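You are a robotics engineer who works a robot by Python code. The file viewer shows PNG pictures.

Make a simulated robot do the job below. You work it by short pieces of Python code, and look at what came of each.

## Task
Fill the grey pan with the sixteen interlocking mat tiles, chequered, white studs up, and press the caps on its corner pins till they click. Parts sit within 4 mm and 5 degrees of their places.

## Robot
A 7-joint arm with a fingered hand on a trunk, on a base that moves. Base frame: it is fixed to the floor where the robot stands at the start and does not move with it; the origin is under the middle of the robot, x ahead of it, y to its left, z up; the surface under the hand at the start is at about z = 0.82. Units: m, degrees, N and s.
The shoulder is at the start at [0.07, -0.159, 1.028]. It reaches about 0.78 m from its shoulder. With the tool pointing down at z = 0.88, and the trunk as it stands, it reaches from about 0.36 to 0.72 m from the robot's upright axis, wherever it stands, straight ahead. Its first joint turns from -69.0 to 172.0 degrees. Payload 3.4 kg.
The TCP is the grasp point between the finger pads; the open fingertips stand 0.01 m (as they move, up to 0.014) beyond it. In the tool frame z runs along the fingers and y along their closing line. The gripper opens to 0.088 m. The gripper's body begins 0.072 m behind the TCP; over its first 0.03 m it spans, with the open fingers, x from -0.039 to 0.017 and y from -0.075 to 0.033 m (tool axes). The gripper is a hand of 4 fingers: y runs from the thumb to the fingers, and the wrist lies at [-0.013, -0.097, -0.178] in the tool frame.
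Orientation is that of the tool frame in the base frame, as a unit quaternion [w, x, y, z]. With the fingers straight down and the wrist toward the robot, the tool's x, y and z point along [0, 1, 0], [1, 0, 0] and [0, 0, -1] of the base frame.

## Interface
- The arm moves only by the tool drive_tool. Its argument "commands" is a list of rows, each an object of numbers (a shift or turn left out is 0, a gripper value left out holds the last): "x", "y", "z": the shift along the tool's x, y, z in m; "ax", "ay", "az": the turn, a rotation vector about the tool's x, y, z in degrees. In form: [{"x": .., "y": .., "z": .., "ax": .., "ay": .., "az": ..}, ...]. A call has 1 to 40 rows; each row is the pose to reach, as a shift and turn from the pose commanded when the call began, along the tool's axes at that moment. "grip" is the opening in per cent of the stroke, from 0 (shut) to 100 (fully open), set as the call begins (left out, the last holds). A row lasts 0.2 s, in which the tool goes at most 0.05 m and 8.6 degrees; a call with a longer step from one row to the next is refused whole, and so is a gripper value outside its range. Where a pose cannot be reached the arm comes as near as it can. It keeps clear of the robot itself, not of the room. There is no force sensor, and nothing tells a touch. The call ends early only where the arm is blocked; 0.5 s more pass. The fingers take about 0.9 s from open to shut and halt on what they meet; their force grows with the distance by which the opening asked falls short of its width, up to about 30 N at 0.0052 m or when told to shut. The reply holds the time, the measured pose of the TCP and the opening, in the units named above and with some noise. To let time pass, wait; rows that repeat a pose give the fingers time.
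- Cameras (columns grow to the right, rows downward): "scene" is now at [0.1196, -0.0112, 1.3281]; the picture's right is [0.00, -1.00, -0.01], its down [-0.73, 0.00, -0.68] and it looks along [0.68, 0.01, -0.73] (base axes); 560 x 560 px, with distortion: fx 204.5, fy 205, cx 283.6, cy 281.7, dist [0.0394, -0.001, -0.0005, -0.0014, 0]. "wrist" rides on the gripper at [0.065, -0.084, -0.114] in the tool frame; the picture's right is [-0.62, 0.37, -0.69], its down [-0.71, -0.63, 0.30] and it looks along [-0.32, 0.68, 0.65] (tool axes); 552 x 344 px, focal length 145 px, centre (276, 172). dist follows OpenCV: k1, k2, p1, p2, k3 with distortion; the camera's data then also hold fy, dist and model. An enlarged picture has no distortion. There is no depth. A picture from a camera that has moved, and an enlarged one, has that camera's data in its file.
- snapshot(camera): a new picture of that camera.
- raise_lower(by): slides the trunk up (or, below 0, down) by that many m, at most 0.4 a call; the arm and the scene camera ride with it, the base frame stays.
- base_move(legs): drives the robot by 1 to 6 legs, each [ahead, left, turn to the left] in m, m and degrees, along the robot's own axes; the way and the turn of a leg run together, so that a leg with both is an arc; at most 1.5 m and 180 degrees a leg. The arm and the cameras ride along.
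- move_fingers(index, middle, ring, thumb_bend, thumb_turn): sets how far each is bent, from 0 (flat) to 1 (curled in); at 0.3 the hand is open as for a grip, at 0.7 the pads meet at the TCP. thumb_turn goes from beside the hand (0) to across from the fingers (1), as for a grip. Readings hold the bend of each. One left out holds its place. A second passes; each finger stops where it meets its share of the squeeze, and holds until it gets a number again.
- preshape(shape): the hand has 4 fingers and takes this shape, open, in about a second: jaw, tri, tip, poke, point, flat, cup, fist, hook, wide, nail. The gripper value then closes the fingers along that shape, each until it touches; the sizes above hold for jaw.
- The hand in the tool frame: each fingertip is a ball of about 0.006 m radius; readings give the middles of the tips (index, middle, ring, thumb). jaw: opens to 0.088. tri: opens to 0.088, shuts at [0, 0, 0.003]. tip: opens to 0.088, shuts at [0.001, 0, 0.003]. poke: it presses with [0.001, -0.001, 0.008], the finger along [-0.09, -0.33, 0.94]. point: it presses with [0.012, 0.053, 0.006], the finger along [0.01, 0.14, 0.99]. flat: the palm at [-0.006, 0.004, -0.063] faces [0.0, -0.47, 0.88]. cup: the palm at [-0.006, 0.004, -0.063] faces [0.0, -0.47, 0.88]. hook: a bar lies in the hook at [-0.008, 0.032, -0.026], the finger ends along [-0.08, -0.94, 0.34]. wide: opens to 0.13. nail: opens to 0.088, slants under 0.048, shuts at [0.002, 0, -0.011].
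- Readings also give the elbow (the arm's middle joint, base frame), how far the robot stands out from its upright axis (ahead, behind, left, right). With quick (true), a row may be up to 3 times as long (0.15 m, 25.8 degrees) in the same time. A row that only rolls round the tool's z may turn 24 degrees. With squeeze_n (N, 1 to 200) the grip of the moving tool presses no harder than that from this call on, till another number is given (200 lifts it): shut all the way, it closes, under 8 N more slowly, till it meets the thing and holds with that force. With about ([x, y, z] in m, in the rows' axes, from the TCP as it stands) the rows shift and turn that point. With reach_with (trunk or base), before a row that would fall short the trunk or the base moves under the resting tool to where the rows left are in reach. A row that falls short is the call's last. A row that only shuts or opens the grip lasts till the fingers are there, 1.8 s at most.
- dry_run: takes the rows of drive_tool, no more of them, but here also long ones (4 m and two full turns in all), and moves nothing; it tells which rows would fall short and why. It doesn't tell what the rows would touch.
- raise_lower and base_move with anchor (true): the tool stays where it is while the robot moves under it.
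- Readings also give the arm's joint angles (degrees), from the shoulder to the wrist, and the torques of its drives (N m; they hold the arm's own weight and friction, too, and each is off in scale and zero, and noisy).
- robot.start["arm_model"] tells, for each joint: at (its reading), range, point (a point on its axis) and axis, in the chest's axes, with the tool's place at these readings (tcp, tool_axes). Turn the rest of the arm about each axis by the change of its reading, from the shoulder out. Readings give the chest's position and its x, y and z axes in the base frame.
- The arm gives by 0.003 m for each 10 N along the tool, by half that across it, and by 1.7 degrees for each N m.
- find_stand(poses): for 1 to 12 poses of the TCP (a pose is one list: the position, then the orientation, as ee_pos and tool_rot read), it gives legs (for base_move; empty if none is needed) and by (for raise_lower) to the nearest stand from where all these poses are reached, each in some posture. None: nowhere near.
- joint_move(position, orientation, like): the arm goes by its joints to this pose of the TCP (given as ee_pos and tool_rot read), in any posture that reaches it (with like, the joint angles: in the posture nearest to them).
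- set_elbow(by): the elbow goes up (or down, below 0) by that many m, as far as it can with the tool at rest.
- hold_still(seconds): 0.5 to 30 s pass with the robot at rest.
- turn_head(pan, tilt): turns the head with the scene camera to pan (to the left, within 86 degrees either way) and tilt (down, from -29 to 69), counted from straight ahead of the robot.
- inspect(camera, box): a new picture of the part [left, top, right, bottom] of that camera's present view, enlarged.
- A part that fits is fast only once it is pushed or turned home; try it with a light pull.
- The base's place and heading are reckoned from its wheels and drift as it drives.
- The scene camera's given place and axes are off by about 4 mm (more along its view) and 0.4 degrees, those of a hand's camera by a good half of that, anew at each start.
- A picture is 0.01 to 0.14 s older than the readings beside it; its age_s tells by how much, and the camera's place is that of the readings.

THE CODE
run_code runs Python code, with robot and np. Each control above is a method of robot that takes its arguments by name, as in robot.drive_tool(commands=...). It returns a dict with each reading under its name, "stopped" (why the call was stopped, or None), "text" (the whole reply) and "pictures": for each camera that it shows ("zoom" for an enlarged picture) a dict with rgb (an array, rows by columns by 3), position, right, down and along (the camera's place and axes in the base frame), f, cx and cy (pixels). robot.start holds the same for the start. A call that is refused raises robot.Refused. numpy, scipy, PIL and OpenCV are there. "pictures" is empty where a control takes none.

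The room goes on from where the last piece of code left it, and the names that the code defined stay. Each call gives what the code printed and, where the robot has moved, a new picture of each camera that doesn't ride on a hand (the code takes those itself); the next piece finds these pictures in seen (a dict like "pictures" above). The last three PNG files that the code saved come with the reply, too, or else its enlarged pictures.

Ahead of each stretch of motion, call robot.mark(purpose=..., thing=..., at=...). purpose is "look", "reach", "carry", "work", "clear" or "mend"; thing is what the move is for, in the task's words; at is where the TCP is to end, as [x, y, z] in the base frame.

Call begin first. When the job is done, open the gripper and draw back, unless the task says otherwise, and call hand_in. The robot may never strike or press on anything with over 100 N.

Request:
begin()

```text
The code runs in /workdir/runs/start0.
t: 0.0
ee_pos: [0.5461, -0.0275, 1.1043]
tool_rot: [-0.001, 0.707, 0.708, 0.001]
grip_width: 0.0874
shape: jaw
bend: [0.3, 0.3, 0.3, 0.3, 0.97]
fingertips: [[0.0053, 0.0494, 0.0018], [-0.0097, 0.0491, 0.0029], [-0.0227, 0.0503, 0.0005], [0.0007, -0.0503, 0.0014]]
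joint angles: [160.9, -1.7, 22.6, 78.3, -23.4, -50.4, 29.6]
joint torques: [10.32, 3.15, 1.47, -4.7, -0.09, 0.3, -0.07]
elbow: [0.1847, -0.1401, 1.2822]
trunk travel left (down, up): [-0.65, 0.19]
robot x, y, heading: [-0.0003, -0.0004, 0.0]
stands out: [0.609, 0.227, 0.221, 0.225]
chest position: [-0.0082, -0.008, 1.0279]
chest axes: [[1.0, -0.0001, 0.0078], [0.0, 1.0, 0.0085], [-0.0078, -0.0085, 0.9999]]
head pan, tilt: [0.1, 47.6]
at 0 s; pictures: scene
```

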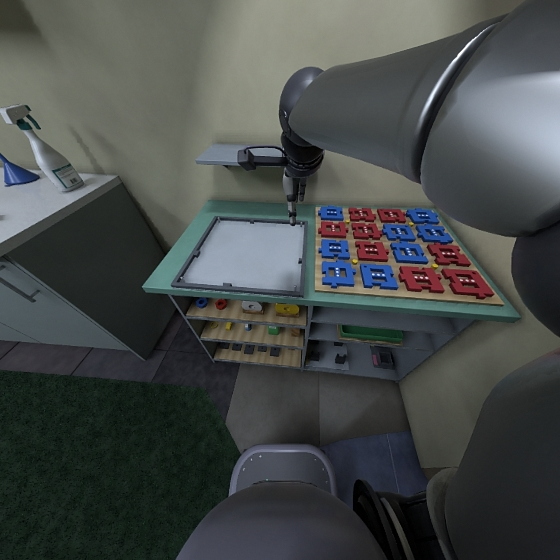

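```python
import numpy as np, json
from PIL import Image
print({k:v for k,v in robot.start.items() if k not in('pictures','text')})
print(robot.start['pictures'].keys())
p=robot.start['pictures']['scene']; print({k:v for k,v in p.items() if k!='rgb'})
a=robot.inspect(camera='scene',box=[160,180,330,320])
b=robot.inspect(camera='scene',box=[305,180,515,320])
print(a['text']); print({k:v for k,v in a['pictures']['zoom'].items() if k!='rgb'}, a['pictures']['zoom']['rgb'].shape)
w=robot.snapshot(camera='wrist')
print(w['text'])
Image.fromarray(a['pictures']['zoom']['rgb']).save('a.png')
Image.fromarray(b['pictures']['zoom']['rgb']).save('b.png')
Image.fromarray(w['pictures']['wrist']['rgb']).save('w.png')
```

```text
{'stopped': None, 't': 0.0, 'ee_pos': [0.5461, -0.0275, 1.1043], 'tool_rot': [-0.001, 0.707, 0.708, 0.001], 'grip_width': 0.0874, 'shape': 'jaw', 'bend': [0.3, 0.3, 0.3, 0.3, 0.97], 'fingertips': [[0.0053, 0.0494, 0.0018], [-0.0097, 0.0491, 0.0029], [-0.0227, 0.0503, 0.0005], [0.0007, -0.0503, 0.0014]], 'joint angles': [160.9, -1.7, 22.6, 78.3, -23.4, -50.4, 29.6], 'joint torques': [10.32, 3.15, 1.47, -4.7, -0.09, 0.3, -0.07], 'elbow': [0.1847, -0.1401, 1.2822], 'trunk travel left (down, up)': [-0.65, 0.19], 'robot x, y, heading': [-0.0003, -0.0004, 0.0], 'stands out': [0.609, 0.227, 0.221, 0.225], 'chest position': [-0.0082, -0.008, 1.0279], 'chest axes': [[1.0, -0.0001, 0.0078], [0.0, 1.0, 0.0085], [-0.0078, -0.0085, 0.9999]], 'head pan, tilt': [0.1, 47.6], 'arm_model': {'at': [160.88, -1.66, 22.61, 78.25, -23.41, -50.44, 29.63], 'range': [[-66.0, 170.0], [-23.0, 147.0], [-147.0, 147.0], [2.0, 144.0], [-164.0, 164.0], [-115.0, 115.0], [-172.0, 172.0]], 'point': [[0.078, -0.0834, -0.0008], [0.078, -0.15, -0.0002], [0.1061, -0.1469, 0.0788], [0.1964, -0.1287, 0.2539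], [0.2865, -0.0943, 0.2705], [0.4685, -0.0185, 0.2457], [0.501, -0.0191, 0.2013]], 'axis': [[0.0001, -1.0, 0.0085], [0.9422, -0.0028, -0.335], [0.3348, 0.037, 0.9416], [-0.3712, 0.9236, 0.0957], [0.9161, 0.3811, -0.1246], [0.4009, -0.864, 0.3046], [0.5899, -0.0109, -0.8074]], 'slides': [False, False, False, False, False, False, False], 'tcp': [0.5628, -0.0084, 0.0663], 'tool_axes': [[-0.0019, 0.9999, -0.0149], [0.9999, 0.0017, -0.0148], [-0.0148, -0.015, -0.9998]]}}
dict_keys(['scene', 'wrist'])
{'position': array([ 0.1196, -0.0112,  1.3281]), 'right': array([ 0.0023, -1.    , -0.0085]), 'down': array([-0.7333,  0.0041, -0.6799]), 'along': array([ 0.68  ,  0.0078, -0.7332]), 'f': 204.5, 'cx': 283.6, 'cy': 281.7, 'fy': 205.0, 'dist': array([ 0.0394, -0.001 , -0.0005, -0.0014,  0.    ]), 'model': 'radial', 'age_s': 0.014}
3.34 times; it has an f, cx and cy of its own
{'position': array([ 0.1196, -0.0112,  1.3281]), 'right': array([ 0.0023, -1.    , -0.0085]), 'down': array([-0.7333,  0.0041, -0.6799]), 'along': array([ 0.68  ,  0.0078, -0.7332]), 'f': 682.4, 'cx': 405.3, 'cy': 383.6, 'age_s': 0.014} (560, 560, 3)
taken
at 0 s; pictures: a.png, b.png, w.png
```

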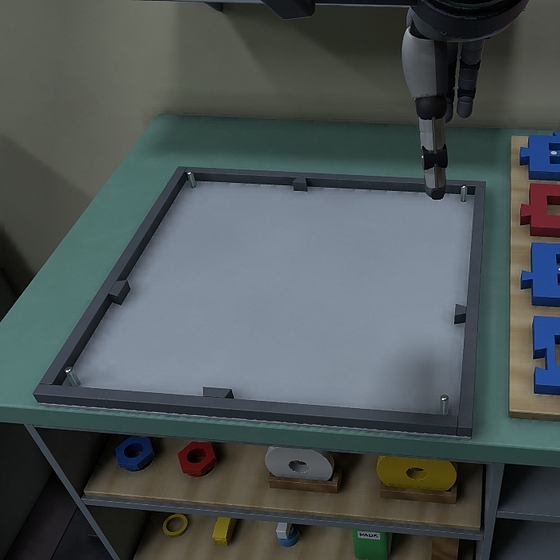

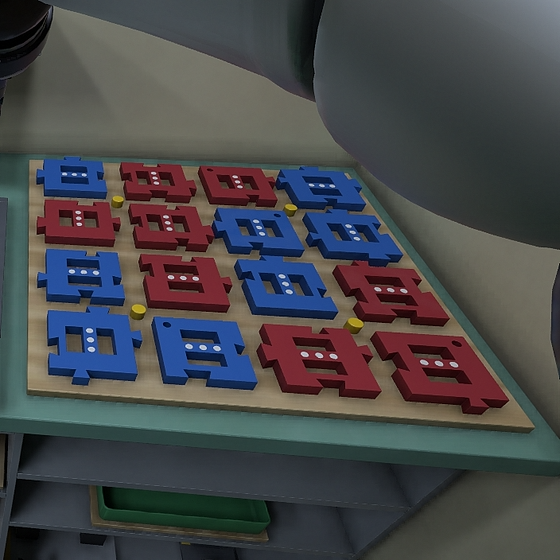

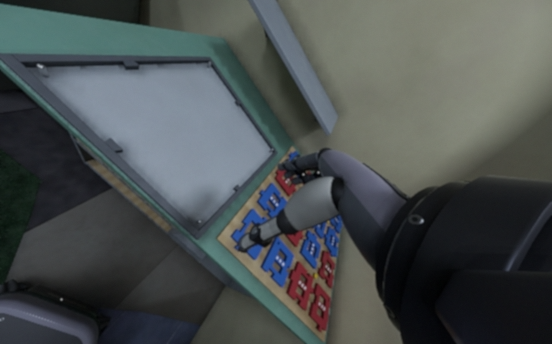

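```python
import cv2
def proj(p,P):
    P=np.asarray(P,float); d=P-p['position']
    x=d@p['right']; y=d@p['down']; z=d@p['along']
    u=x/z; v=y/z
    if 'dist' in p and p['dist'] is not None:
        k1,k2,p1,p2,k3=p['dist']; r2=u*u+v*v; s=1+k1*r2+k2*r2**2+k3*r2**3
        u,v=u*s+2*p1*u*v+p2*(r2+2*u*u), v*s+p1*(r2+2*v*v)+2*p2*u*v
    return np.stack([p['f']*u+p['cx'],p.get('fy',p['f'])*v+p['cy']],-1), z
def ray(p,uv):
    uv=np.asarray(uv,float)
    u=(uv[...,0]-p['cx'])/p['f']; v=(uv[...,1]-p['cy'])/p.get('fy',p['f'])
    if 'dist' in p and p['dist'] is not None:
        pts=cv2.undistortPoints(np.stack([u,v],-1).reshape(-1,1,2),np.eye(3),np.array(p['dist'],float)).reshape(u.shape+(2,)); u=pts[...,0]; v=pts[...,1]
    return u[...,None]*p['right']+v[...,None]*p['down']+p['along']
def hit(p,uv,z):
    d=ray(p,uv); t=(z-p['position'][2])/d[...,2]
    return p['position']+d*t[...,None]
def ortho(ps,xr,yr,z,res=0.0005):
    xs=np.arange(xr[1],xr[0],-res); ys=np.arange(yr[1],yr[0],-res)
    X,Y=np.meshgrid(xs,ys,indexing='ij'); P=np.stack([X,Y,np.full_like(X,z)],-1)
    out=np.zeros(X.shape+(3,),np.float32); W=np.zeros(X.shape,np.float32)
    for p in ps:
        uv,zz=proj(p,P); h,w=p['rgb'].shape[:2]
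        m=np.minimum(np.minimum(uv[...,0],w-1-uv[...,0]),np.minimum(uv[...,1],h-1-uv[...,1])); m=np.clip(m,0,30)*(zz>0)
        im=cv2.remap(p['rgb'],uv[...,0].astype(np.float32),uv[...,1].astype(np.float32),cv2.INTER_CUBIC)
        out+=im*m[...,None].astype(np.float32); W+=m
    return (out/np.maximum(W,1e-6)[...,None]).clip(0,255).astype(np.uint8)
def zoom(box,cam='scene'):
    return robot.inspect(camera=cam,box=[int(v) for v in box])['pictures']['zoom']
def save(im,name): Image.fromarray(im).save(name)
Z0=[]
for x0 in range(160,500,70):
    for y0 in (185,235):
        Z0.append(zoom([x0,y0,x0+93,y0+93]))
print(Z0[0]['f'],Z0[0]['rgb'].shape)
o=ortho(Z0,(0.42,0.95),(-0.62,-0.03),0.84)
save(o,'o1.png')
o=ortho(Z0,(0.42,0.95),(-0.1,0.4),0.83)
save(o,'o2.png')
```

```text
1246.6 (560, 560, 3)
at 0 s; pictures: o1.png, o2.png
```

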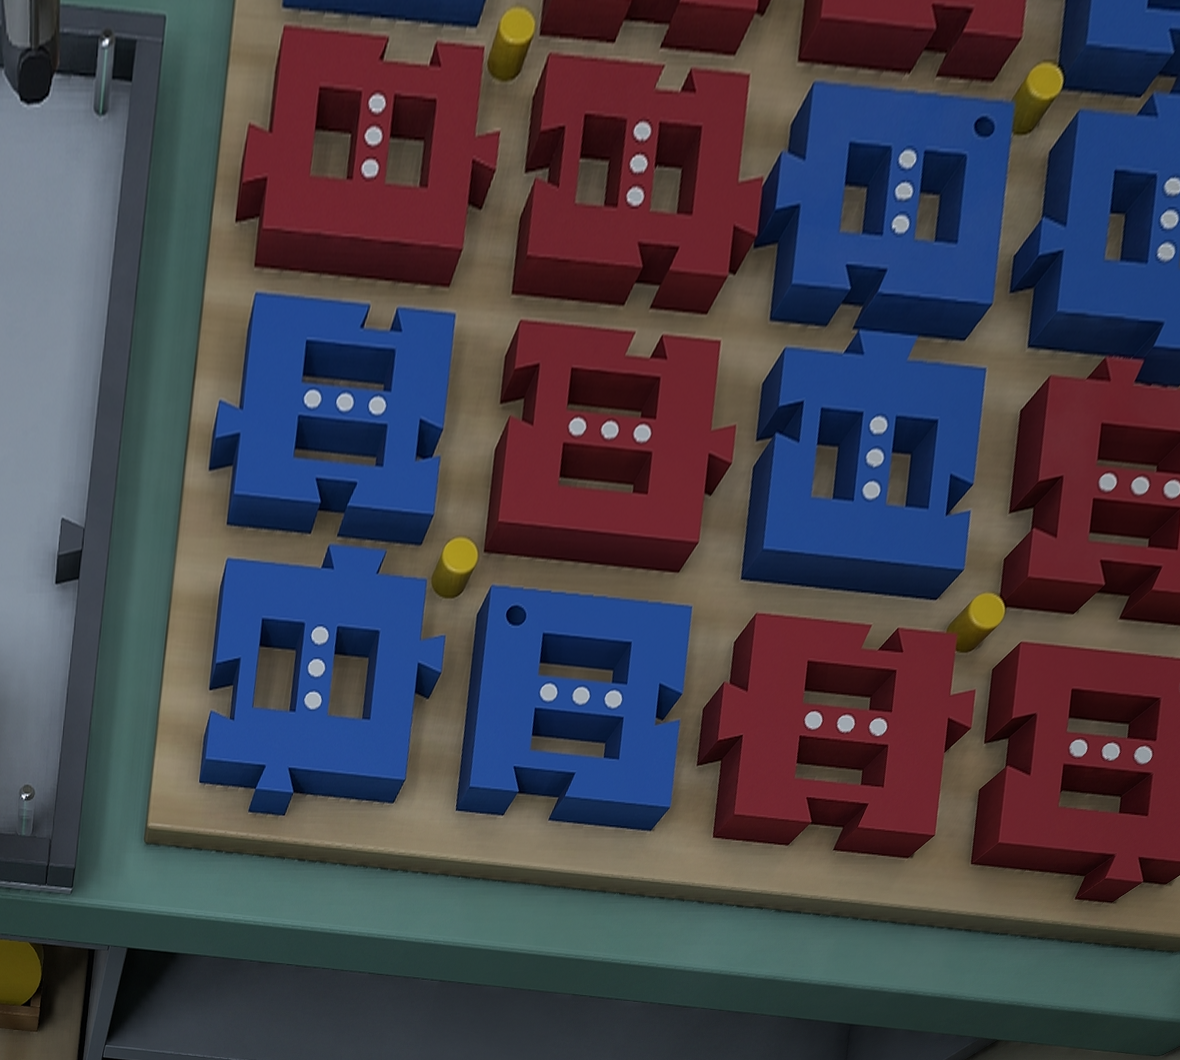

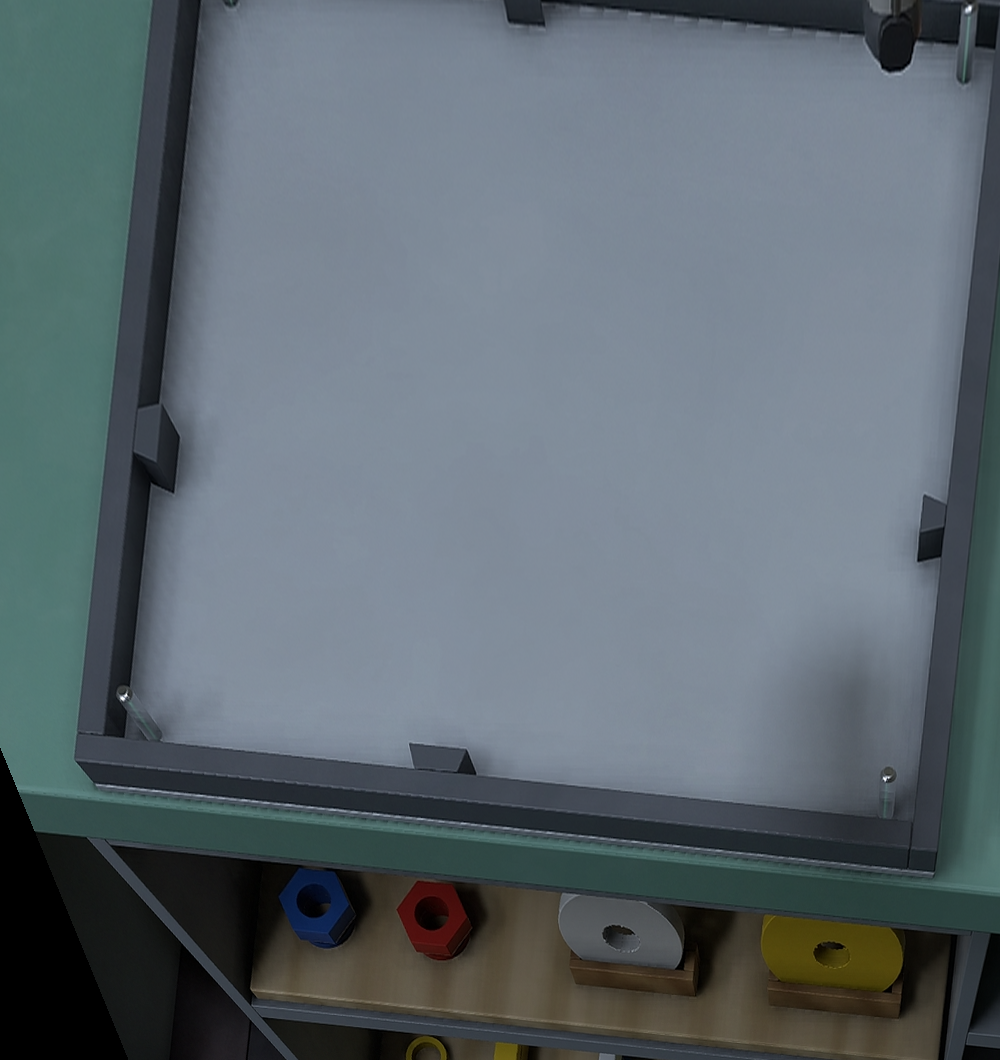

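```python
o=ortho(Z0,(0.48,1.14),(-0.78,-0.08),0.84,res=0.0005)
save(o,'o1.png')
o=ortho(Z0,(0.46,1.04),(-0.14,0.4),0.84)
save(o,'o2.png')
```

```text
at 0 s; pictures: o1.png, o2.png
```

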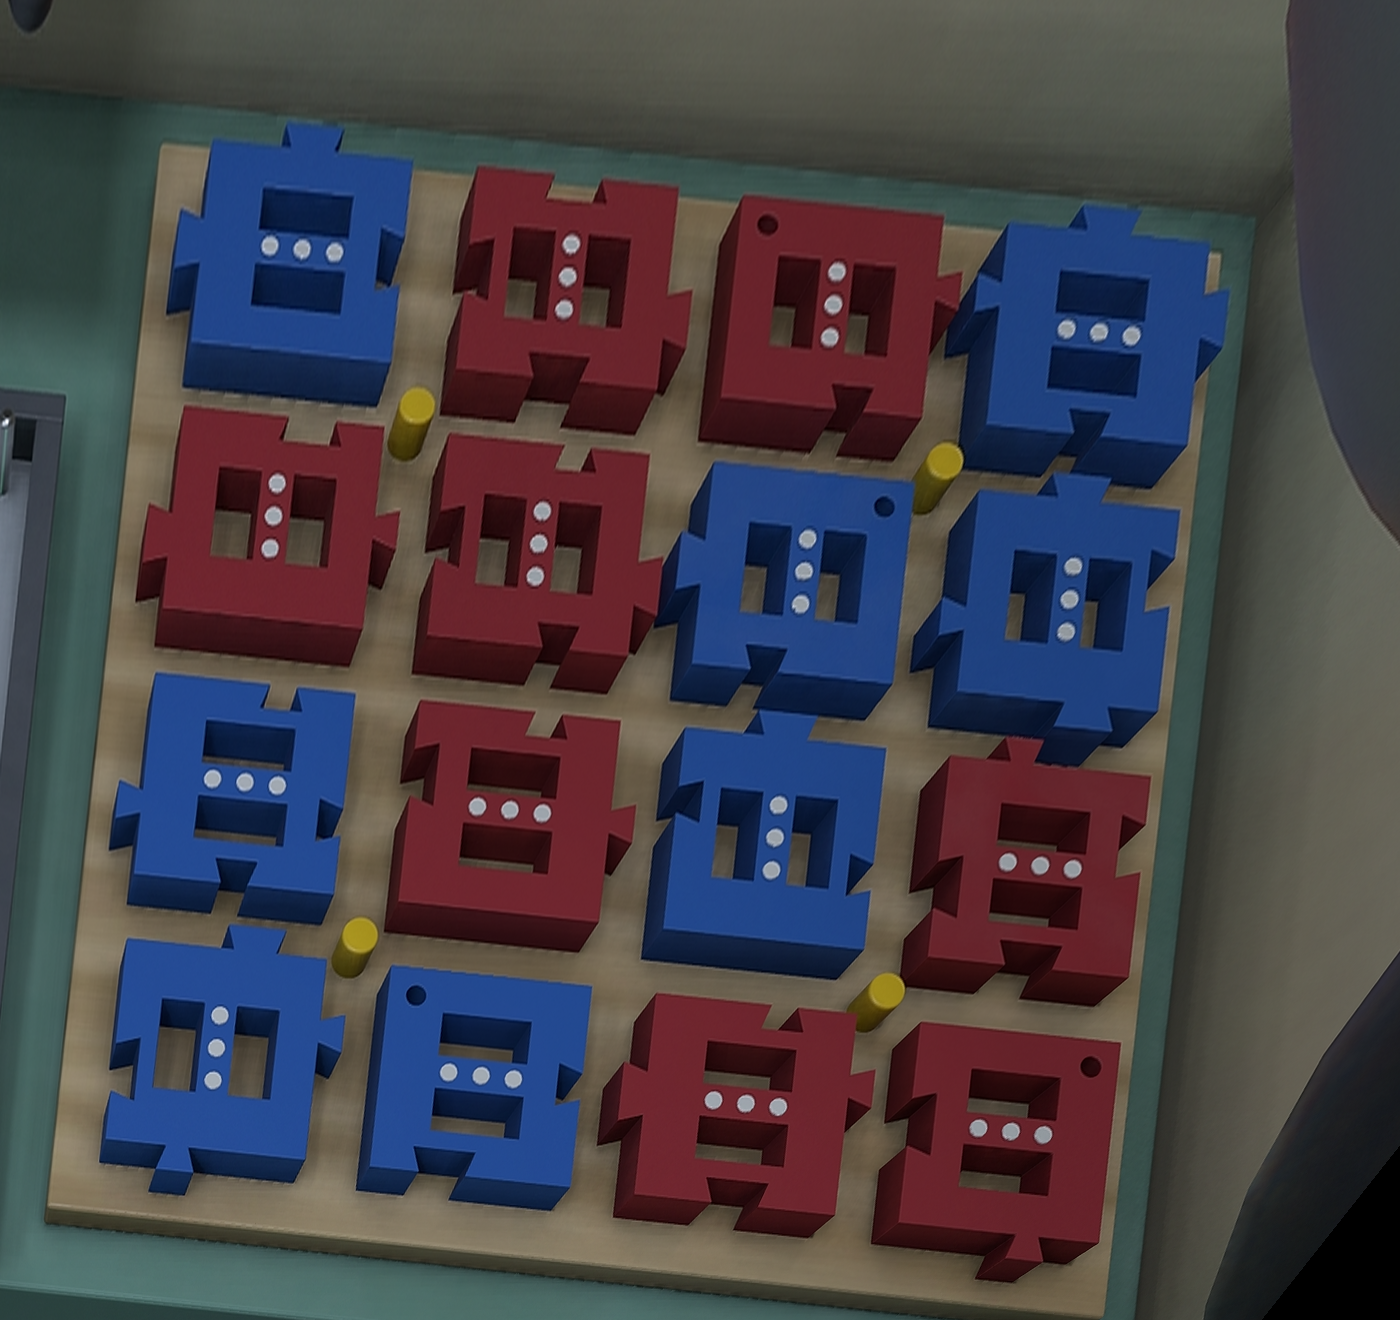

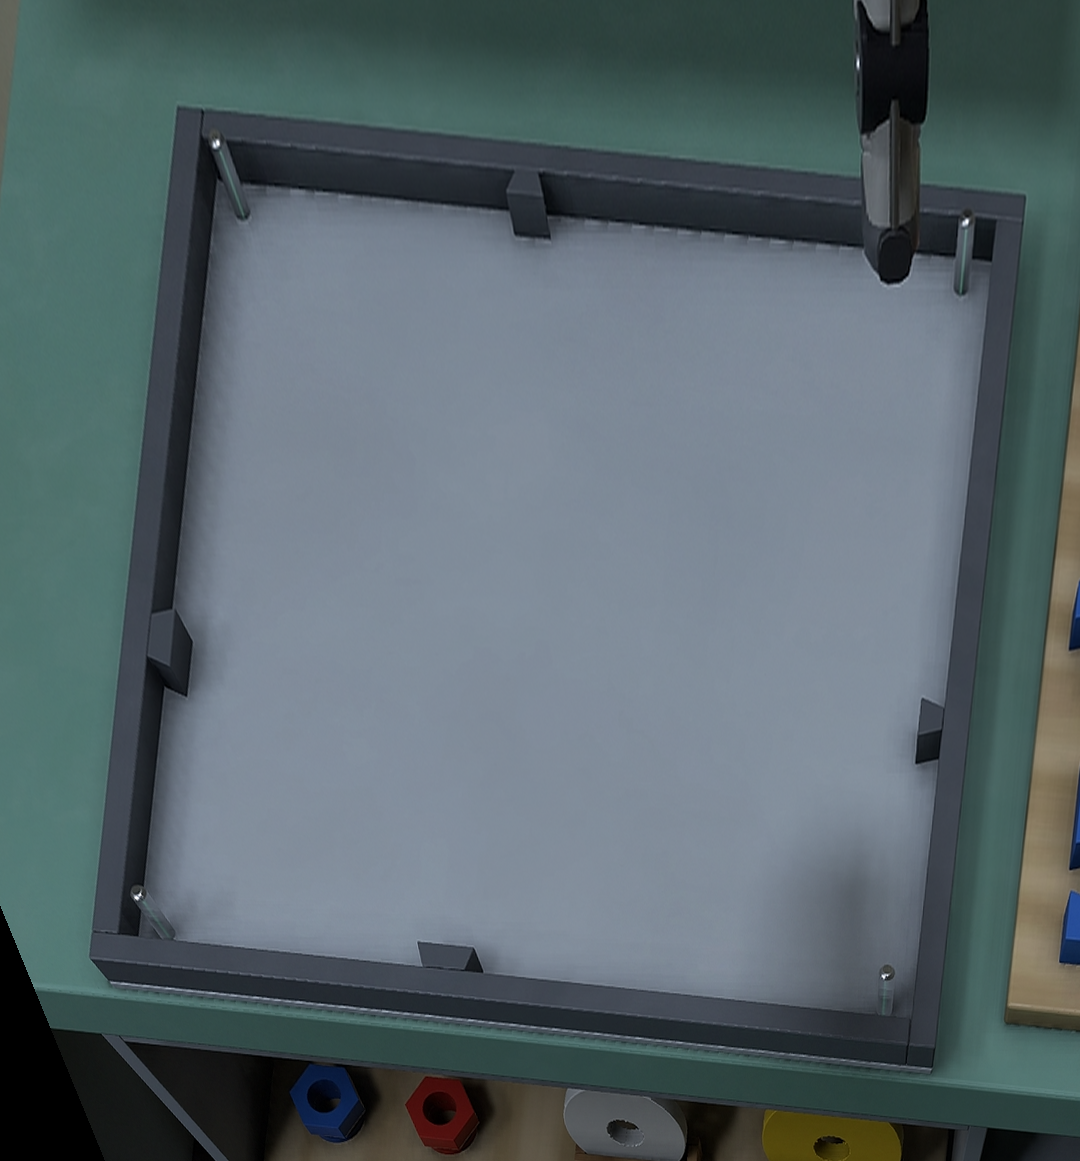

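```python
def orthoR(ps,c,ang,size,z,res=0.00025):
    # picture: up = +u (ahead), left = +v ; c centre, ang deg
    su,sv=size if hasattr(size,'__len__') else (size,size)
    us=su/2-res*(np.arange(round(su/res))+0.5); vs=sv/2-res*(np.arange(round(sv/res))+0.5)
    U,V=np.meshgrid(us,vs,indexing='ij'); a=np.radians(ang)
    P=np.stack([c[0]+U*np.cos(a)-V*np.sin(a),c[1]+U*np.sin(a)+V*np.cos(a),np.full_like(U,z)],-1)
    out=np.zeros(U.shape+(3,),np.float32); W=np.zeros(U.shape,np.float32)
    for p in ps:
        uv,zz=proj(p,P); h,w=p['rgb'].shape[:2]
        m=np.minimum(np.minimum(uv[...,0],w-1-uv[...,0]),np.minimum(uv[...,1],h-1-uv[...,1])); m=np.clip(m,0,30)*(zz>0)
        if m.max()==0: continue
        im=cv2.remap(p['rgb'],uv[...,0].astype(np.float32),uv[...,1].astype(np.float32),cv2.INTER_CUBIC)
        out+=im*m[...,None].astype(np.float32); W+=m
    return (out/np.maximum(W,1e-6)[...,None]).clip(0,255).astype(np.uint8)
o=ortho(Z0,(0.48,1.14),(-0.78,-0.08),0.84,res=0.0005)
m=(o.min(2)>130)&((o.max(2).astype(int)-o.min(2))<40)
n,lab,st,cen=cv2.connectedComponentsWithStats(m.astype(np.uint8))
pts=np.array([[1.14-cen[i][1]*0.0005,-0.08-cen[i][0]*0.0005] for i in range(1,n) if 120<st[i,4]<400])
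print(len(pts))
T0={}
for q in pts:
    d=np.linalg.norm(pts-q,axis=1); nb=pts[(d>0.001)&(d<0.02)]
    if len(nb)==2:
        c=(q+nb.sum(0))/3; v=nb[0]-nb[1]
        a=np.radians(-6); uv=np.array([[np.cos(a),np.sin(a)],[-np.sin(a),np.cos(a)]])@c
        T0[len(T0)]=(c,uv,np.degrees(np.arctan2(v[1],v[0]))%180,np.linalg.norm(v))
L=sorted(T0.values(),key=lambda t:(-round((t[1][0]-0.64)/0.133),-t[1][1]))
for t in L: print(np.round(t[0],4),np.round(t[1],4),round(t[2],1),round(t[3],4))
ims=[]
for i,t in enumerate(L):
    im=orthoR(Z0,t[0],-6,0.14,0.84,0.0002).copy()
    im=(255*(im/255.)**0.7).astype(np.uint8)
    for k in range(-6,7):
        cv2.line(im,(350+k*50,0),(350+k*50,12),(255,255,0),1); cv2.line(im,(0,350+k*50),(12,350+k*50),(255,255,0),1)
    cv2.putText(im,str(i),(20,40),0,1,(255,255,255),2)
    ims.append(im)
save(np.vstack([np.hstack(ims[0:2]),np.hstack(ims[2:4])]),'t0.png')
save(np.vstack([np.hstack(ims[4:6]),np.hstack(ims[6:8])]),'t1.png')
save(np.vstack([np.hstack(ims[8:10]),np.hstack(ims[10:12])]),'t2.png')
```

```text
48
[ 1.0157 -0.231 ] [ 1.0342 -0.1235] 84.1 0.0326
[ 1.0019 -0.3637] [ 1.0344 -0.2569] 173.7 0.0326
[ 0.988  -0.4965] [ 1.0345 -0.3905] 173.8 0.0329
[ 0.9741 -0.6294] [ 1.0345 -0.5242] 83.9 0.0326
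[ 0.8823 -0.2166] [ 0.9001 -0.1232] 173.7 0.0327
[ 0.8684 -0.3492] [ 0.9001 -0.2565] 173.8 0.0328
[ 0.8545 -0.4819] [ 0.9002 -0.3899] 173.9 0.0328
[ 0.8407 -0.6147] [ 0.9003 -0.5235] 173.7 0.0329
[ 0.7491 -0.2024] [ 0.7662 -0.1229] 84.0 0.0326
[ 0.7353 -0.3348] [ 0.7663 -0.2561] 84.1 0.0326
[ 0.7213 -0.4673] [ 0.7662 -0.3894] 173.8 0.0327
[ 0.7075 -0.6   ] [ 0.7663 -0.5227] 83.9 0.0326
[ 0.6163 -0.188 ] [ 0.6325 -0.1226] 173.9 0.0326
[ 0.6024 -0.3204] [ 0.6325 -0.2557] 84.0 0.0325
[ 0.5885 -0.4527] [ 0.6326 -0.3887] 84.2 0.0326
[ 0.5746 -0.5853] [ 0.6326 -0.5221] 84.1 0.0326
at 0 s; pictures: t0.png, t1.png, t2.png
```

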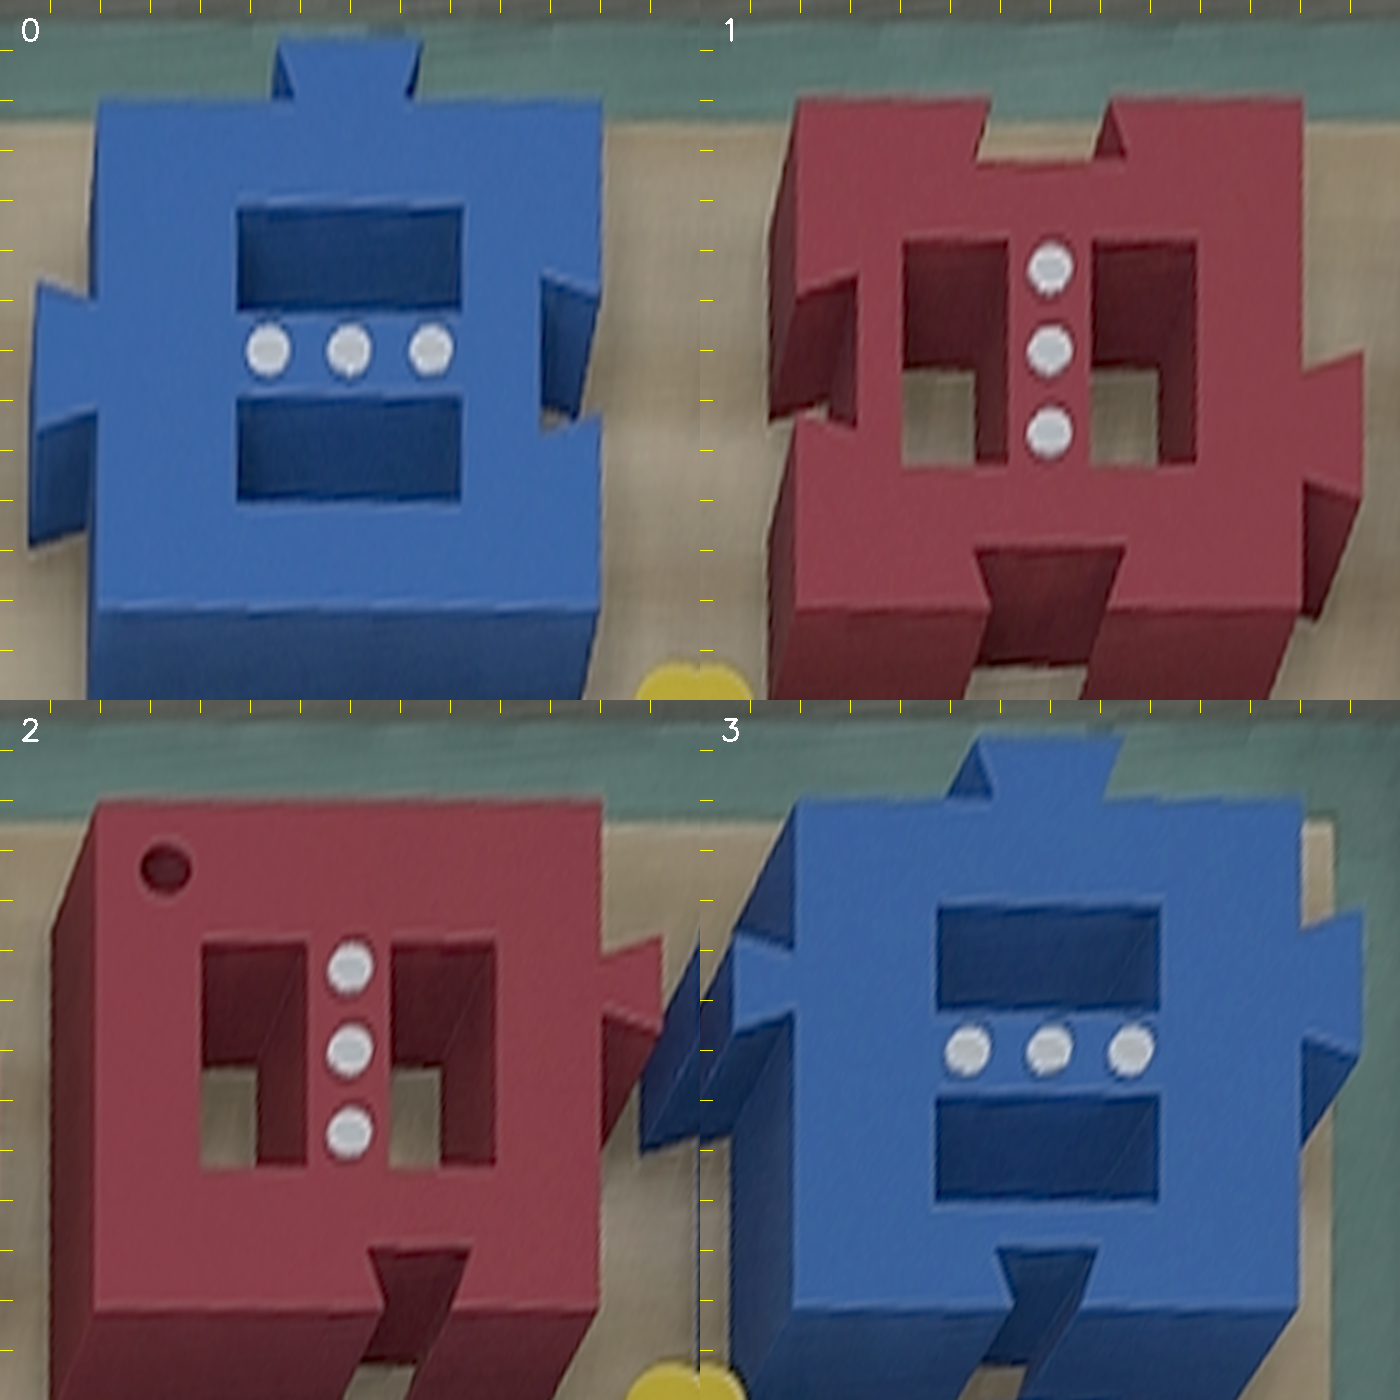

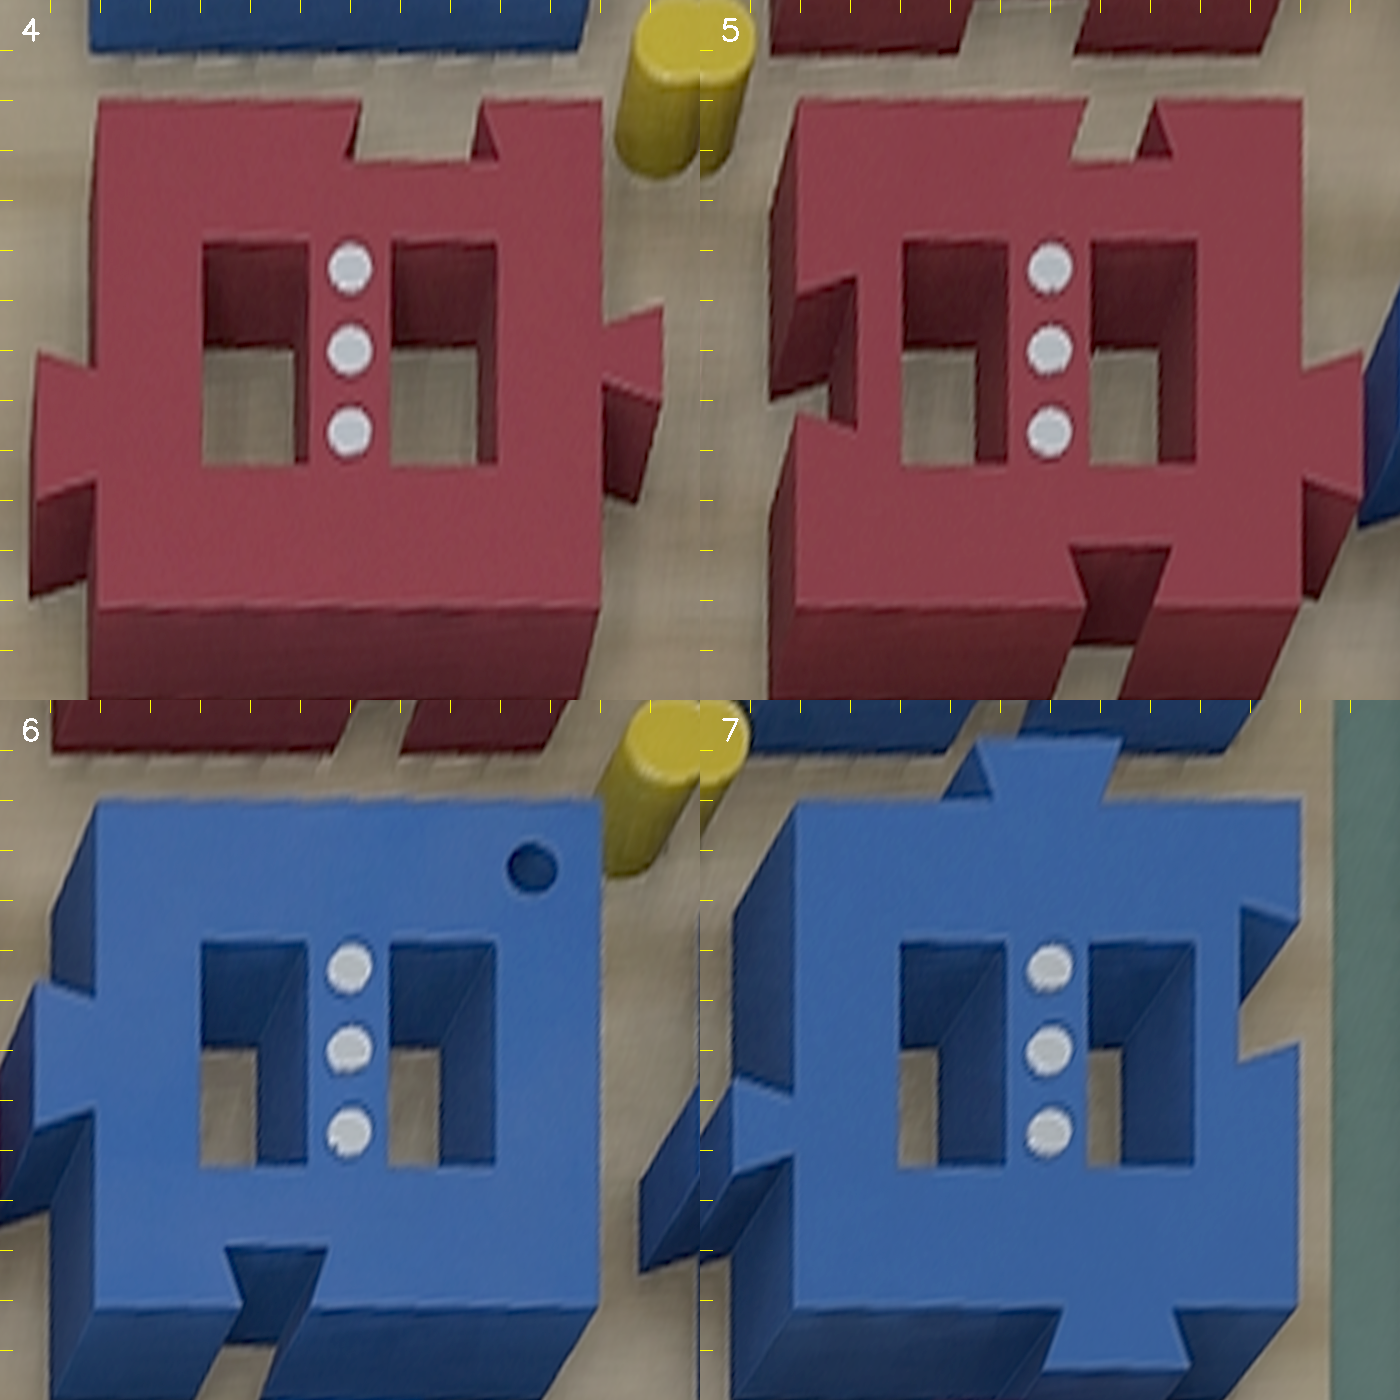

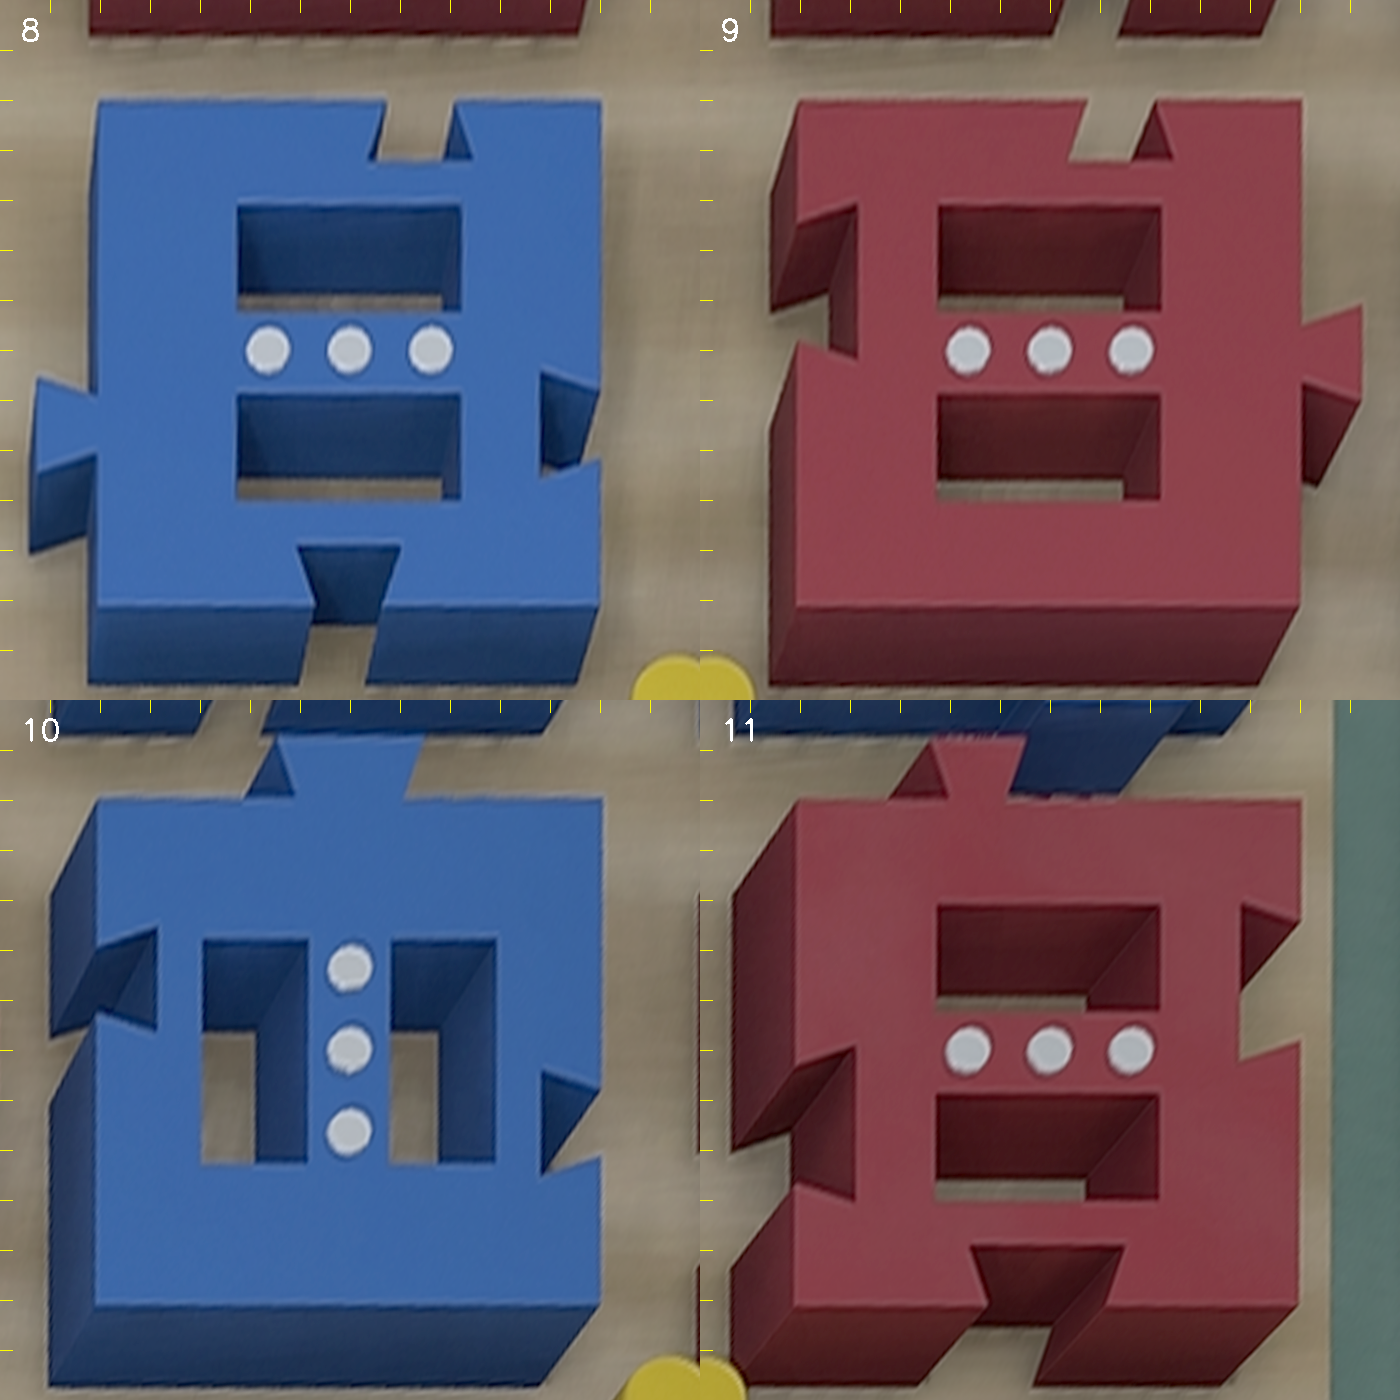

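```python
save(np.vstack([np.hstack(ims[12:14]),np.hstack(ims[14:16])]),'t3.png')
pc=np.array([1.04-0.0005*(107+196+957+1047)/4,0.4-0.0005*(178+1026+90+934)/4]);print(pc)
im=orthoR(Z0,pc,-6,0.5,0.84,0.0004); save((255*(im/255.)**0.7).astype(np.uint8),'pan.png')
```

```text
[0.751625 0.1215  ]
at 0 s; pictures: t3.png, pan.png
```

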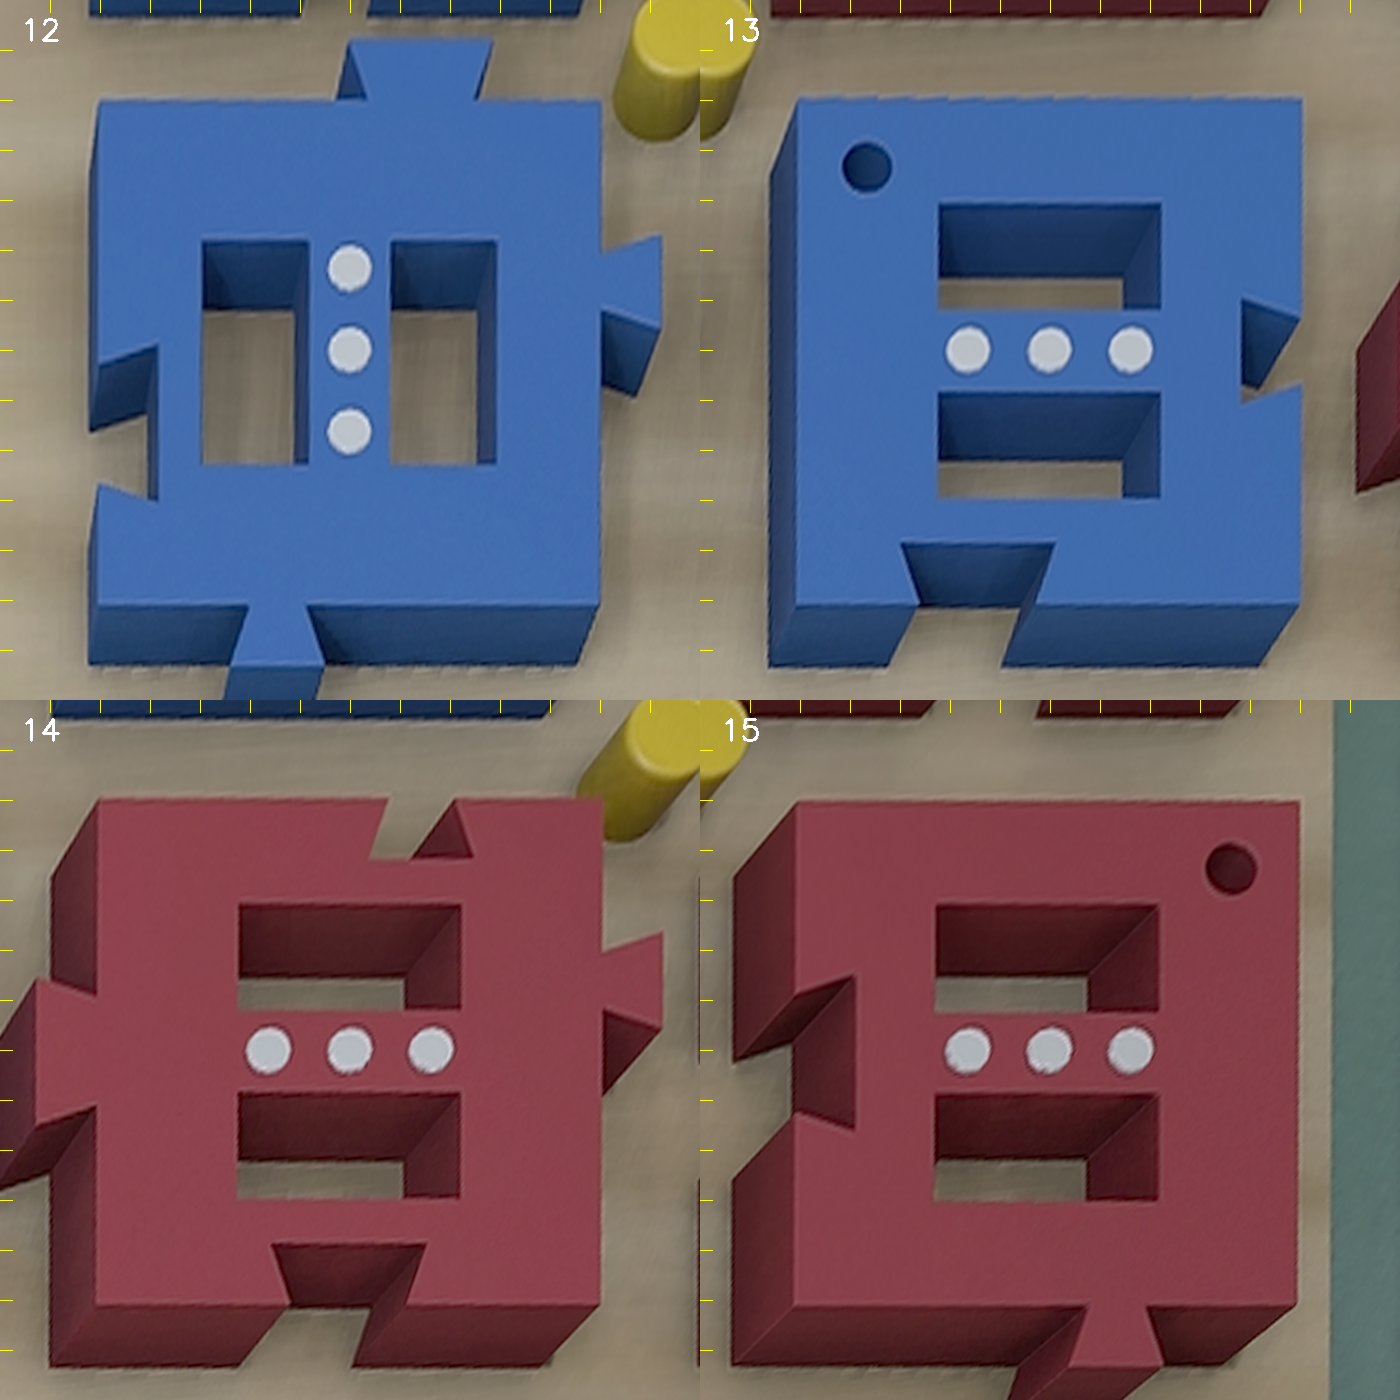

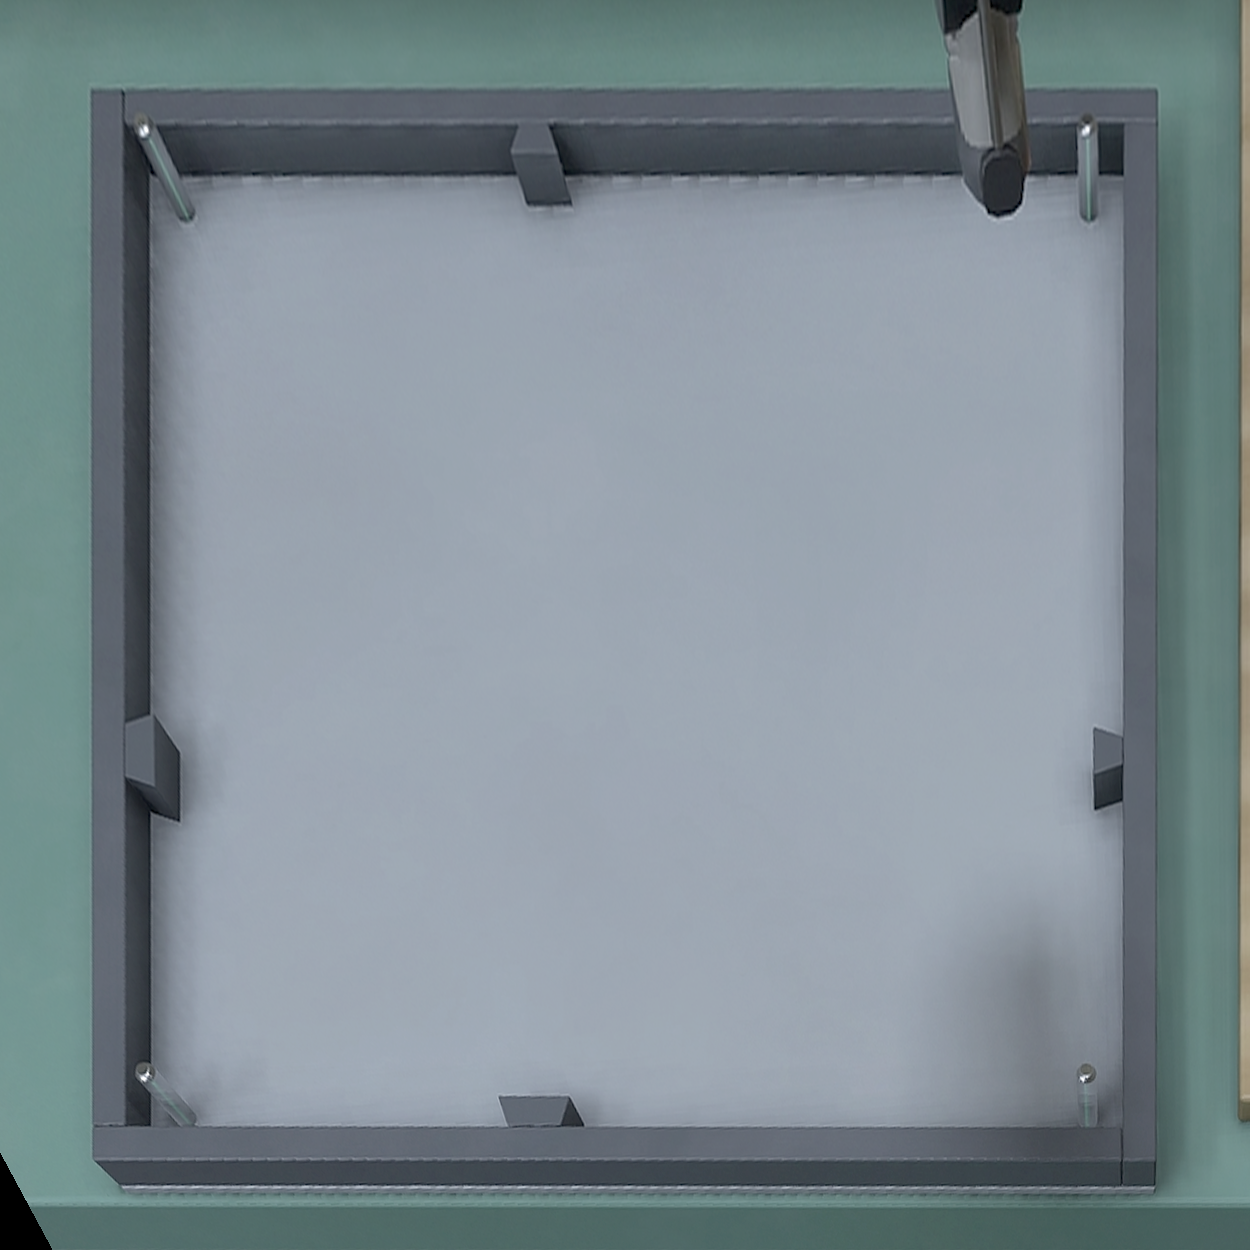

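```python
# edges N,E,S,W : (kind,width,offset) offset: N/S +1 = right ; E/W +1 = up
F=None
raw={0:('b',[('T','w',0),('S','w',0),F,('T','w',0)]),
1:('r',[('S','w',0),('T','w',-1),('S','w',0),('S','w',0)]),
2:('r',[F,('T','n',1),('S','n',1),F]),
3:('b',[('T','w',0),('T','w',1),('S','n',0),('T','n',1)]),
4:('r',[('S','w',1),('T','n',0),F,('T','w',-1)]),
5:('r',[('S','n',1),('T','w',-1),('S','n',1),('S','w',0)]),
6:('b',[F,F,('S','n',-1),('T','w',0)]),
7:('b',[('T','w',0),('S','w',1),('T','w',1),('T','n',-1)]),
8:('b',[('S','n',1),('S','n',-1),('S','n',0),('T','n',-1)]),
9:('r',[('S','n',1),('T','n',0),F,('S','w',1)]),
10:('b',[('T','w',0),('S','n',-1),F,('S','n',1)]),
11:('r',[('T','n',-1),('S','w',1),('S','w',0),('S','w',-1)]),
12:('b',[('T','w',1),('T','n',1),('T','n',-1),('S','w',-1)]),
13:('b',[F,('S','n',0),('S','w',-1),F]),
14:('r',[('S','n',1),('T','n',1),('S','w',0),('T','w',0)]),
15:('r',[F,F,('T','n',1),('S','w',0)])}
sg=[1,-1,-1,1]  # to clockwise offset
TE={k:[None if e is None else (e[0],e[1],e[2]*sg[i]) for i,e in enumerate(v[1])] for k,v in raw.items()}
COL={k:v[0] for k,v in raw.items()}
BAR={i:('v' if abs(t[2]-84)<5 else 'u') for i,t in enumerate(L)}
HOLE={2:(1,1),6:(1,-1),13:(1,1),15:(1,-1)}
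def rot(e,k): return [e[(i-k)%4] for i in range(4)]  # k quarter turns clockwise
def mate(e): return ('S' if e[0]=='T' else 'T',e[1],-e[2])
border={(0,1,0):('S','n',1),(2,0,3):('S','w',0),(2,3,1):('S','n',0),(3,1,2):('S','w',-1)}
sols=[]
def rec(g,used):
    n=len(g)
    if n==16: sols.append(list(g)); return
    r,c=divmod(n,4)
    for t in range(16):
        if t in used: continue
        for k in range(4):
            e=rot(TE[t],k); ok=True
            for s,isb in enumerate([r==0,c==3,r==3,c==0]):
                if isb:
                    if e[s]!=border.get((r,c,s)): ok=False
                elif e[s] is None: ok=False
            if not ok: continue
            if r>0:
                t2,k2=g[n-4]
                if mate(rot(TE[t2],k2)[2])!=e[0]: continue
            if c>0:
                t2,k2=g[n-1]
                if mate(rot(TE[t2],k2)[1])!=e[3]: continue
            rec(g+[(t,k)],used|{t})
rec([],set())
print(len(sols))
for s in sols:
    for r in range(4): print([f"{t}{COL[t]} k{k} bar{BAR[t]}" for t,k in s[4*r:4*r+4]])
    print()
save(zoom([170,100,330,240])['rgb'],'a.png')
save(zoom([380,150,560,480])['rgb'],'b.png')
save(zoom([150,270,450,520])['rgb'],'c.png')
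```

```text
1
['15r k3 barv', '8b k3 barv', '4r k2 baru', '13b k1 barv']
['0b k1 barv', '5r k0 baru', '7b k2 baru', '9r k3 barv']
['14r k1 barv', '12b k2 baru', '1r k2 baru', '3b k3 barv']
['6b k2 baru', '11r k1 barv', '10b k0 baru', '2r k2 baru']
at 0 s; pictures: a.png, b.png, c.png
```

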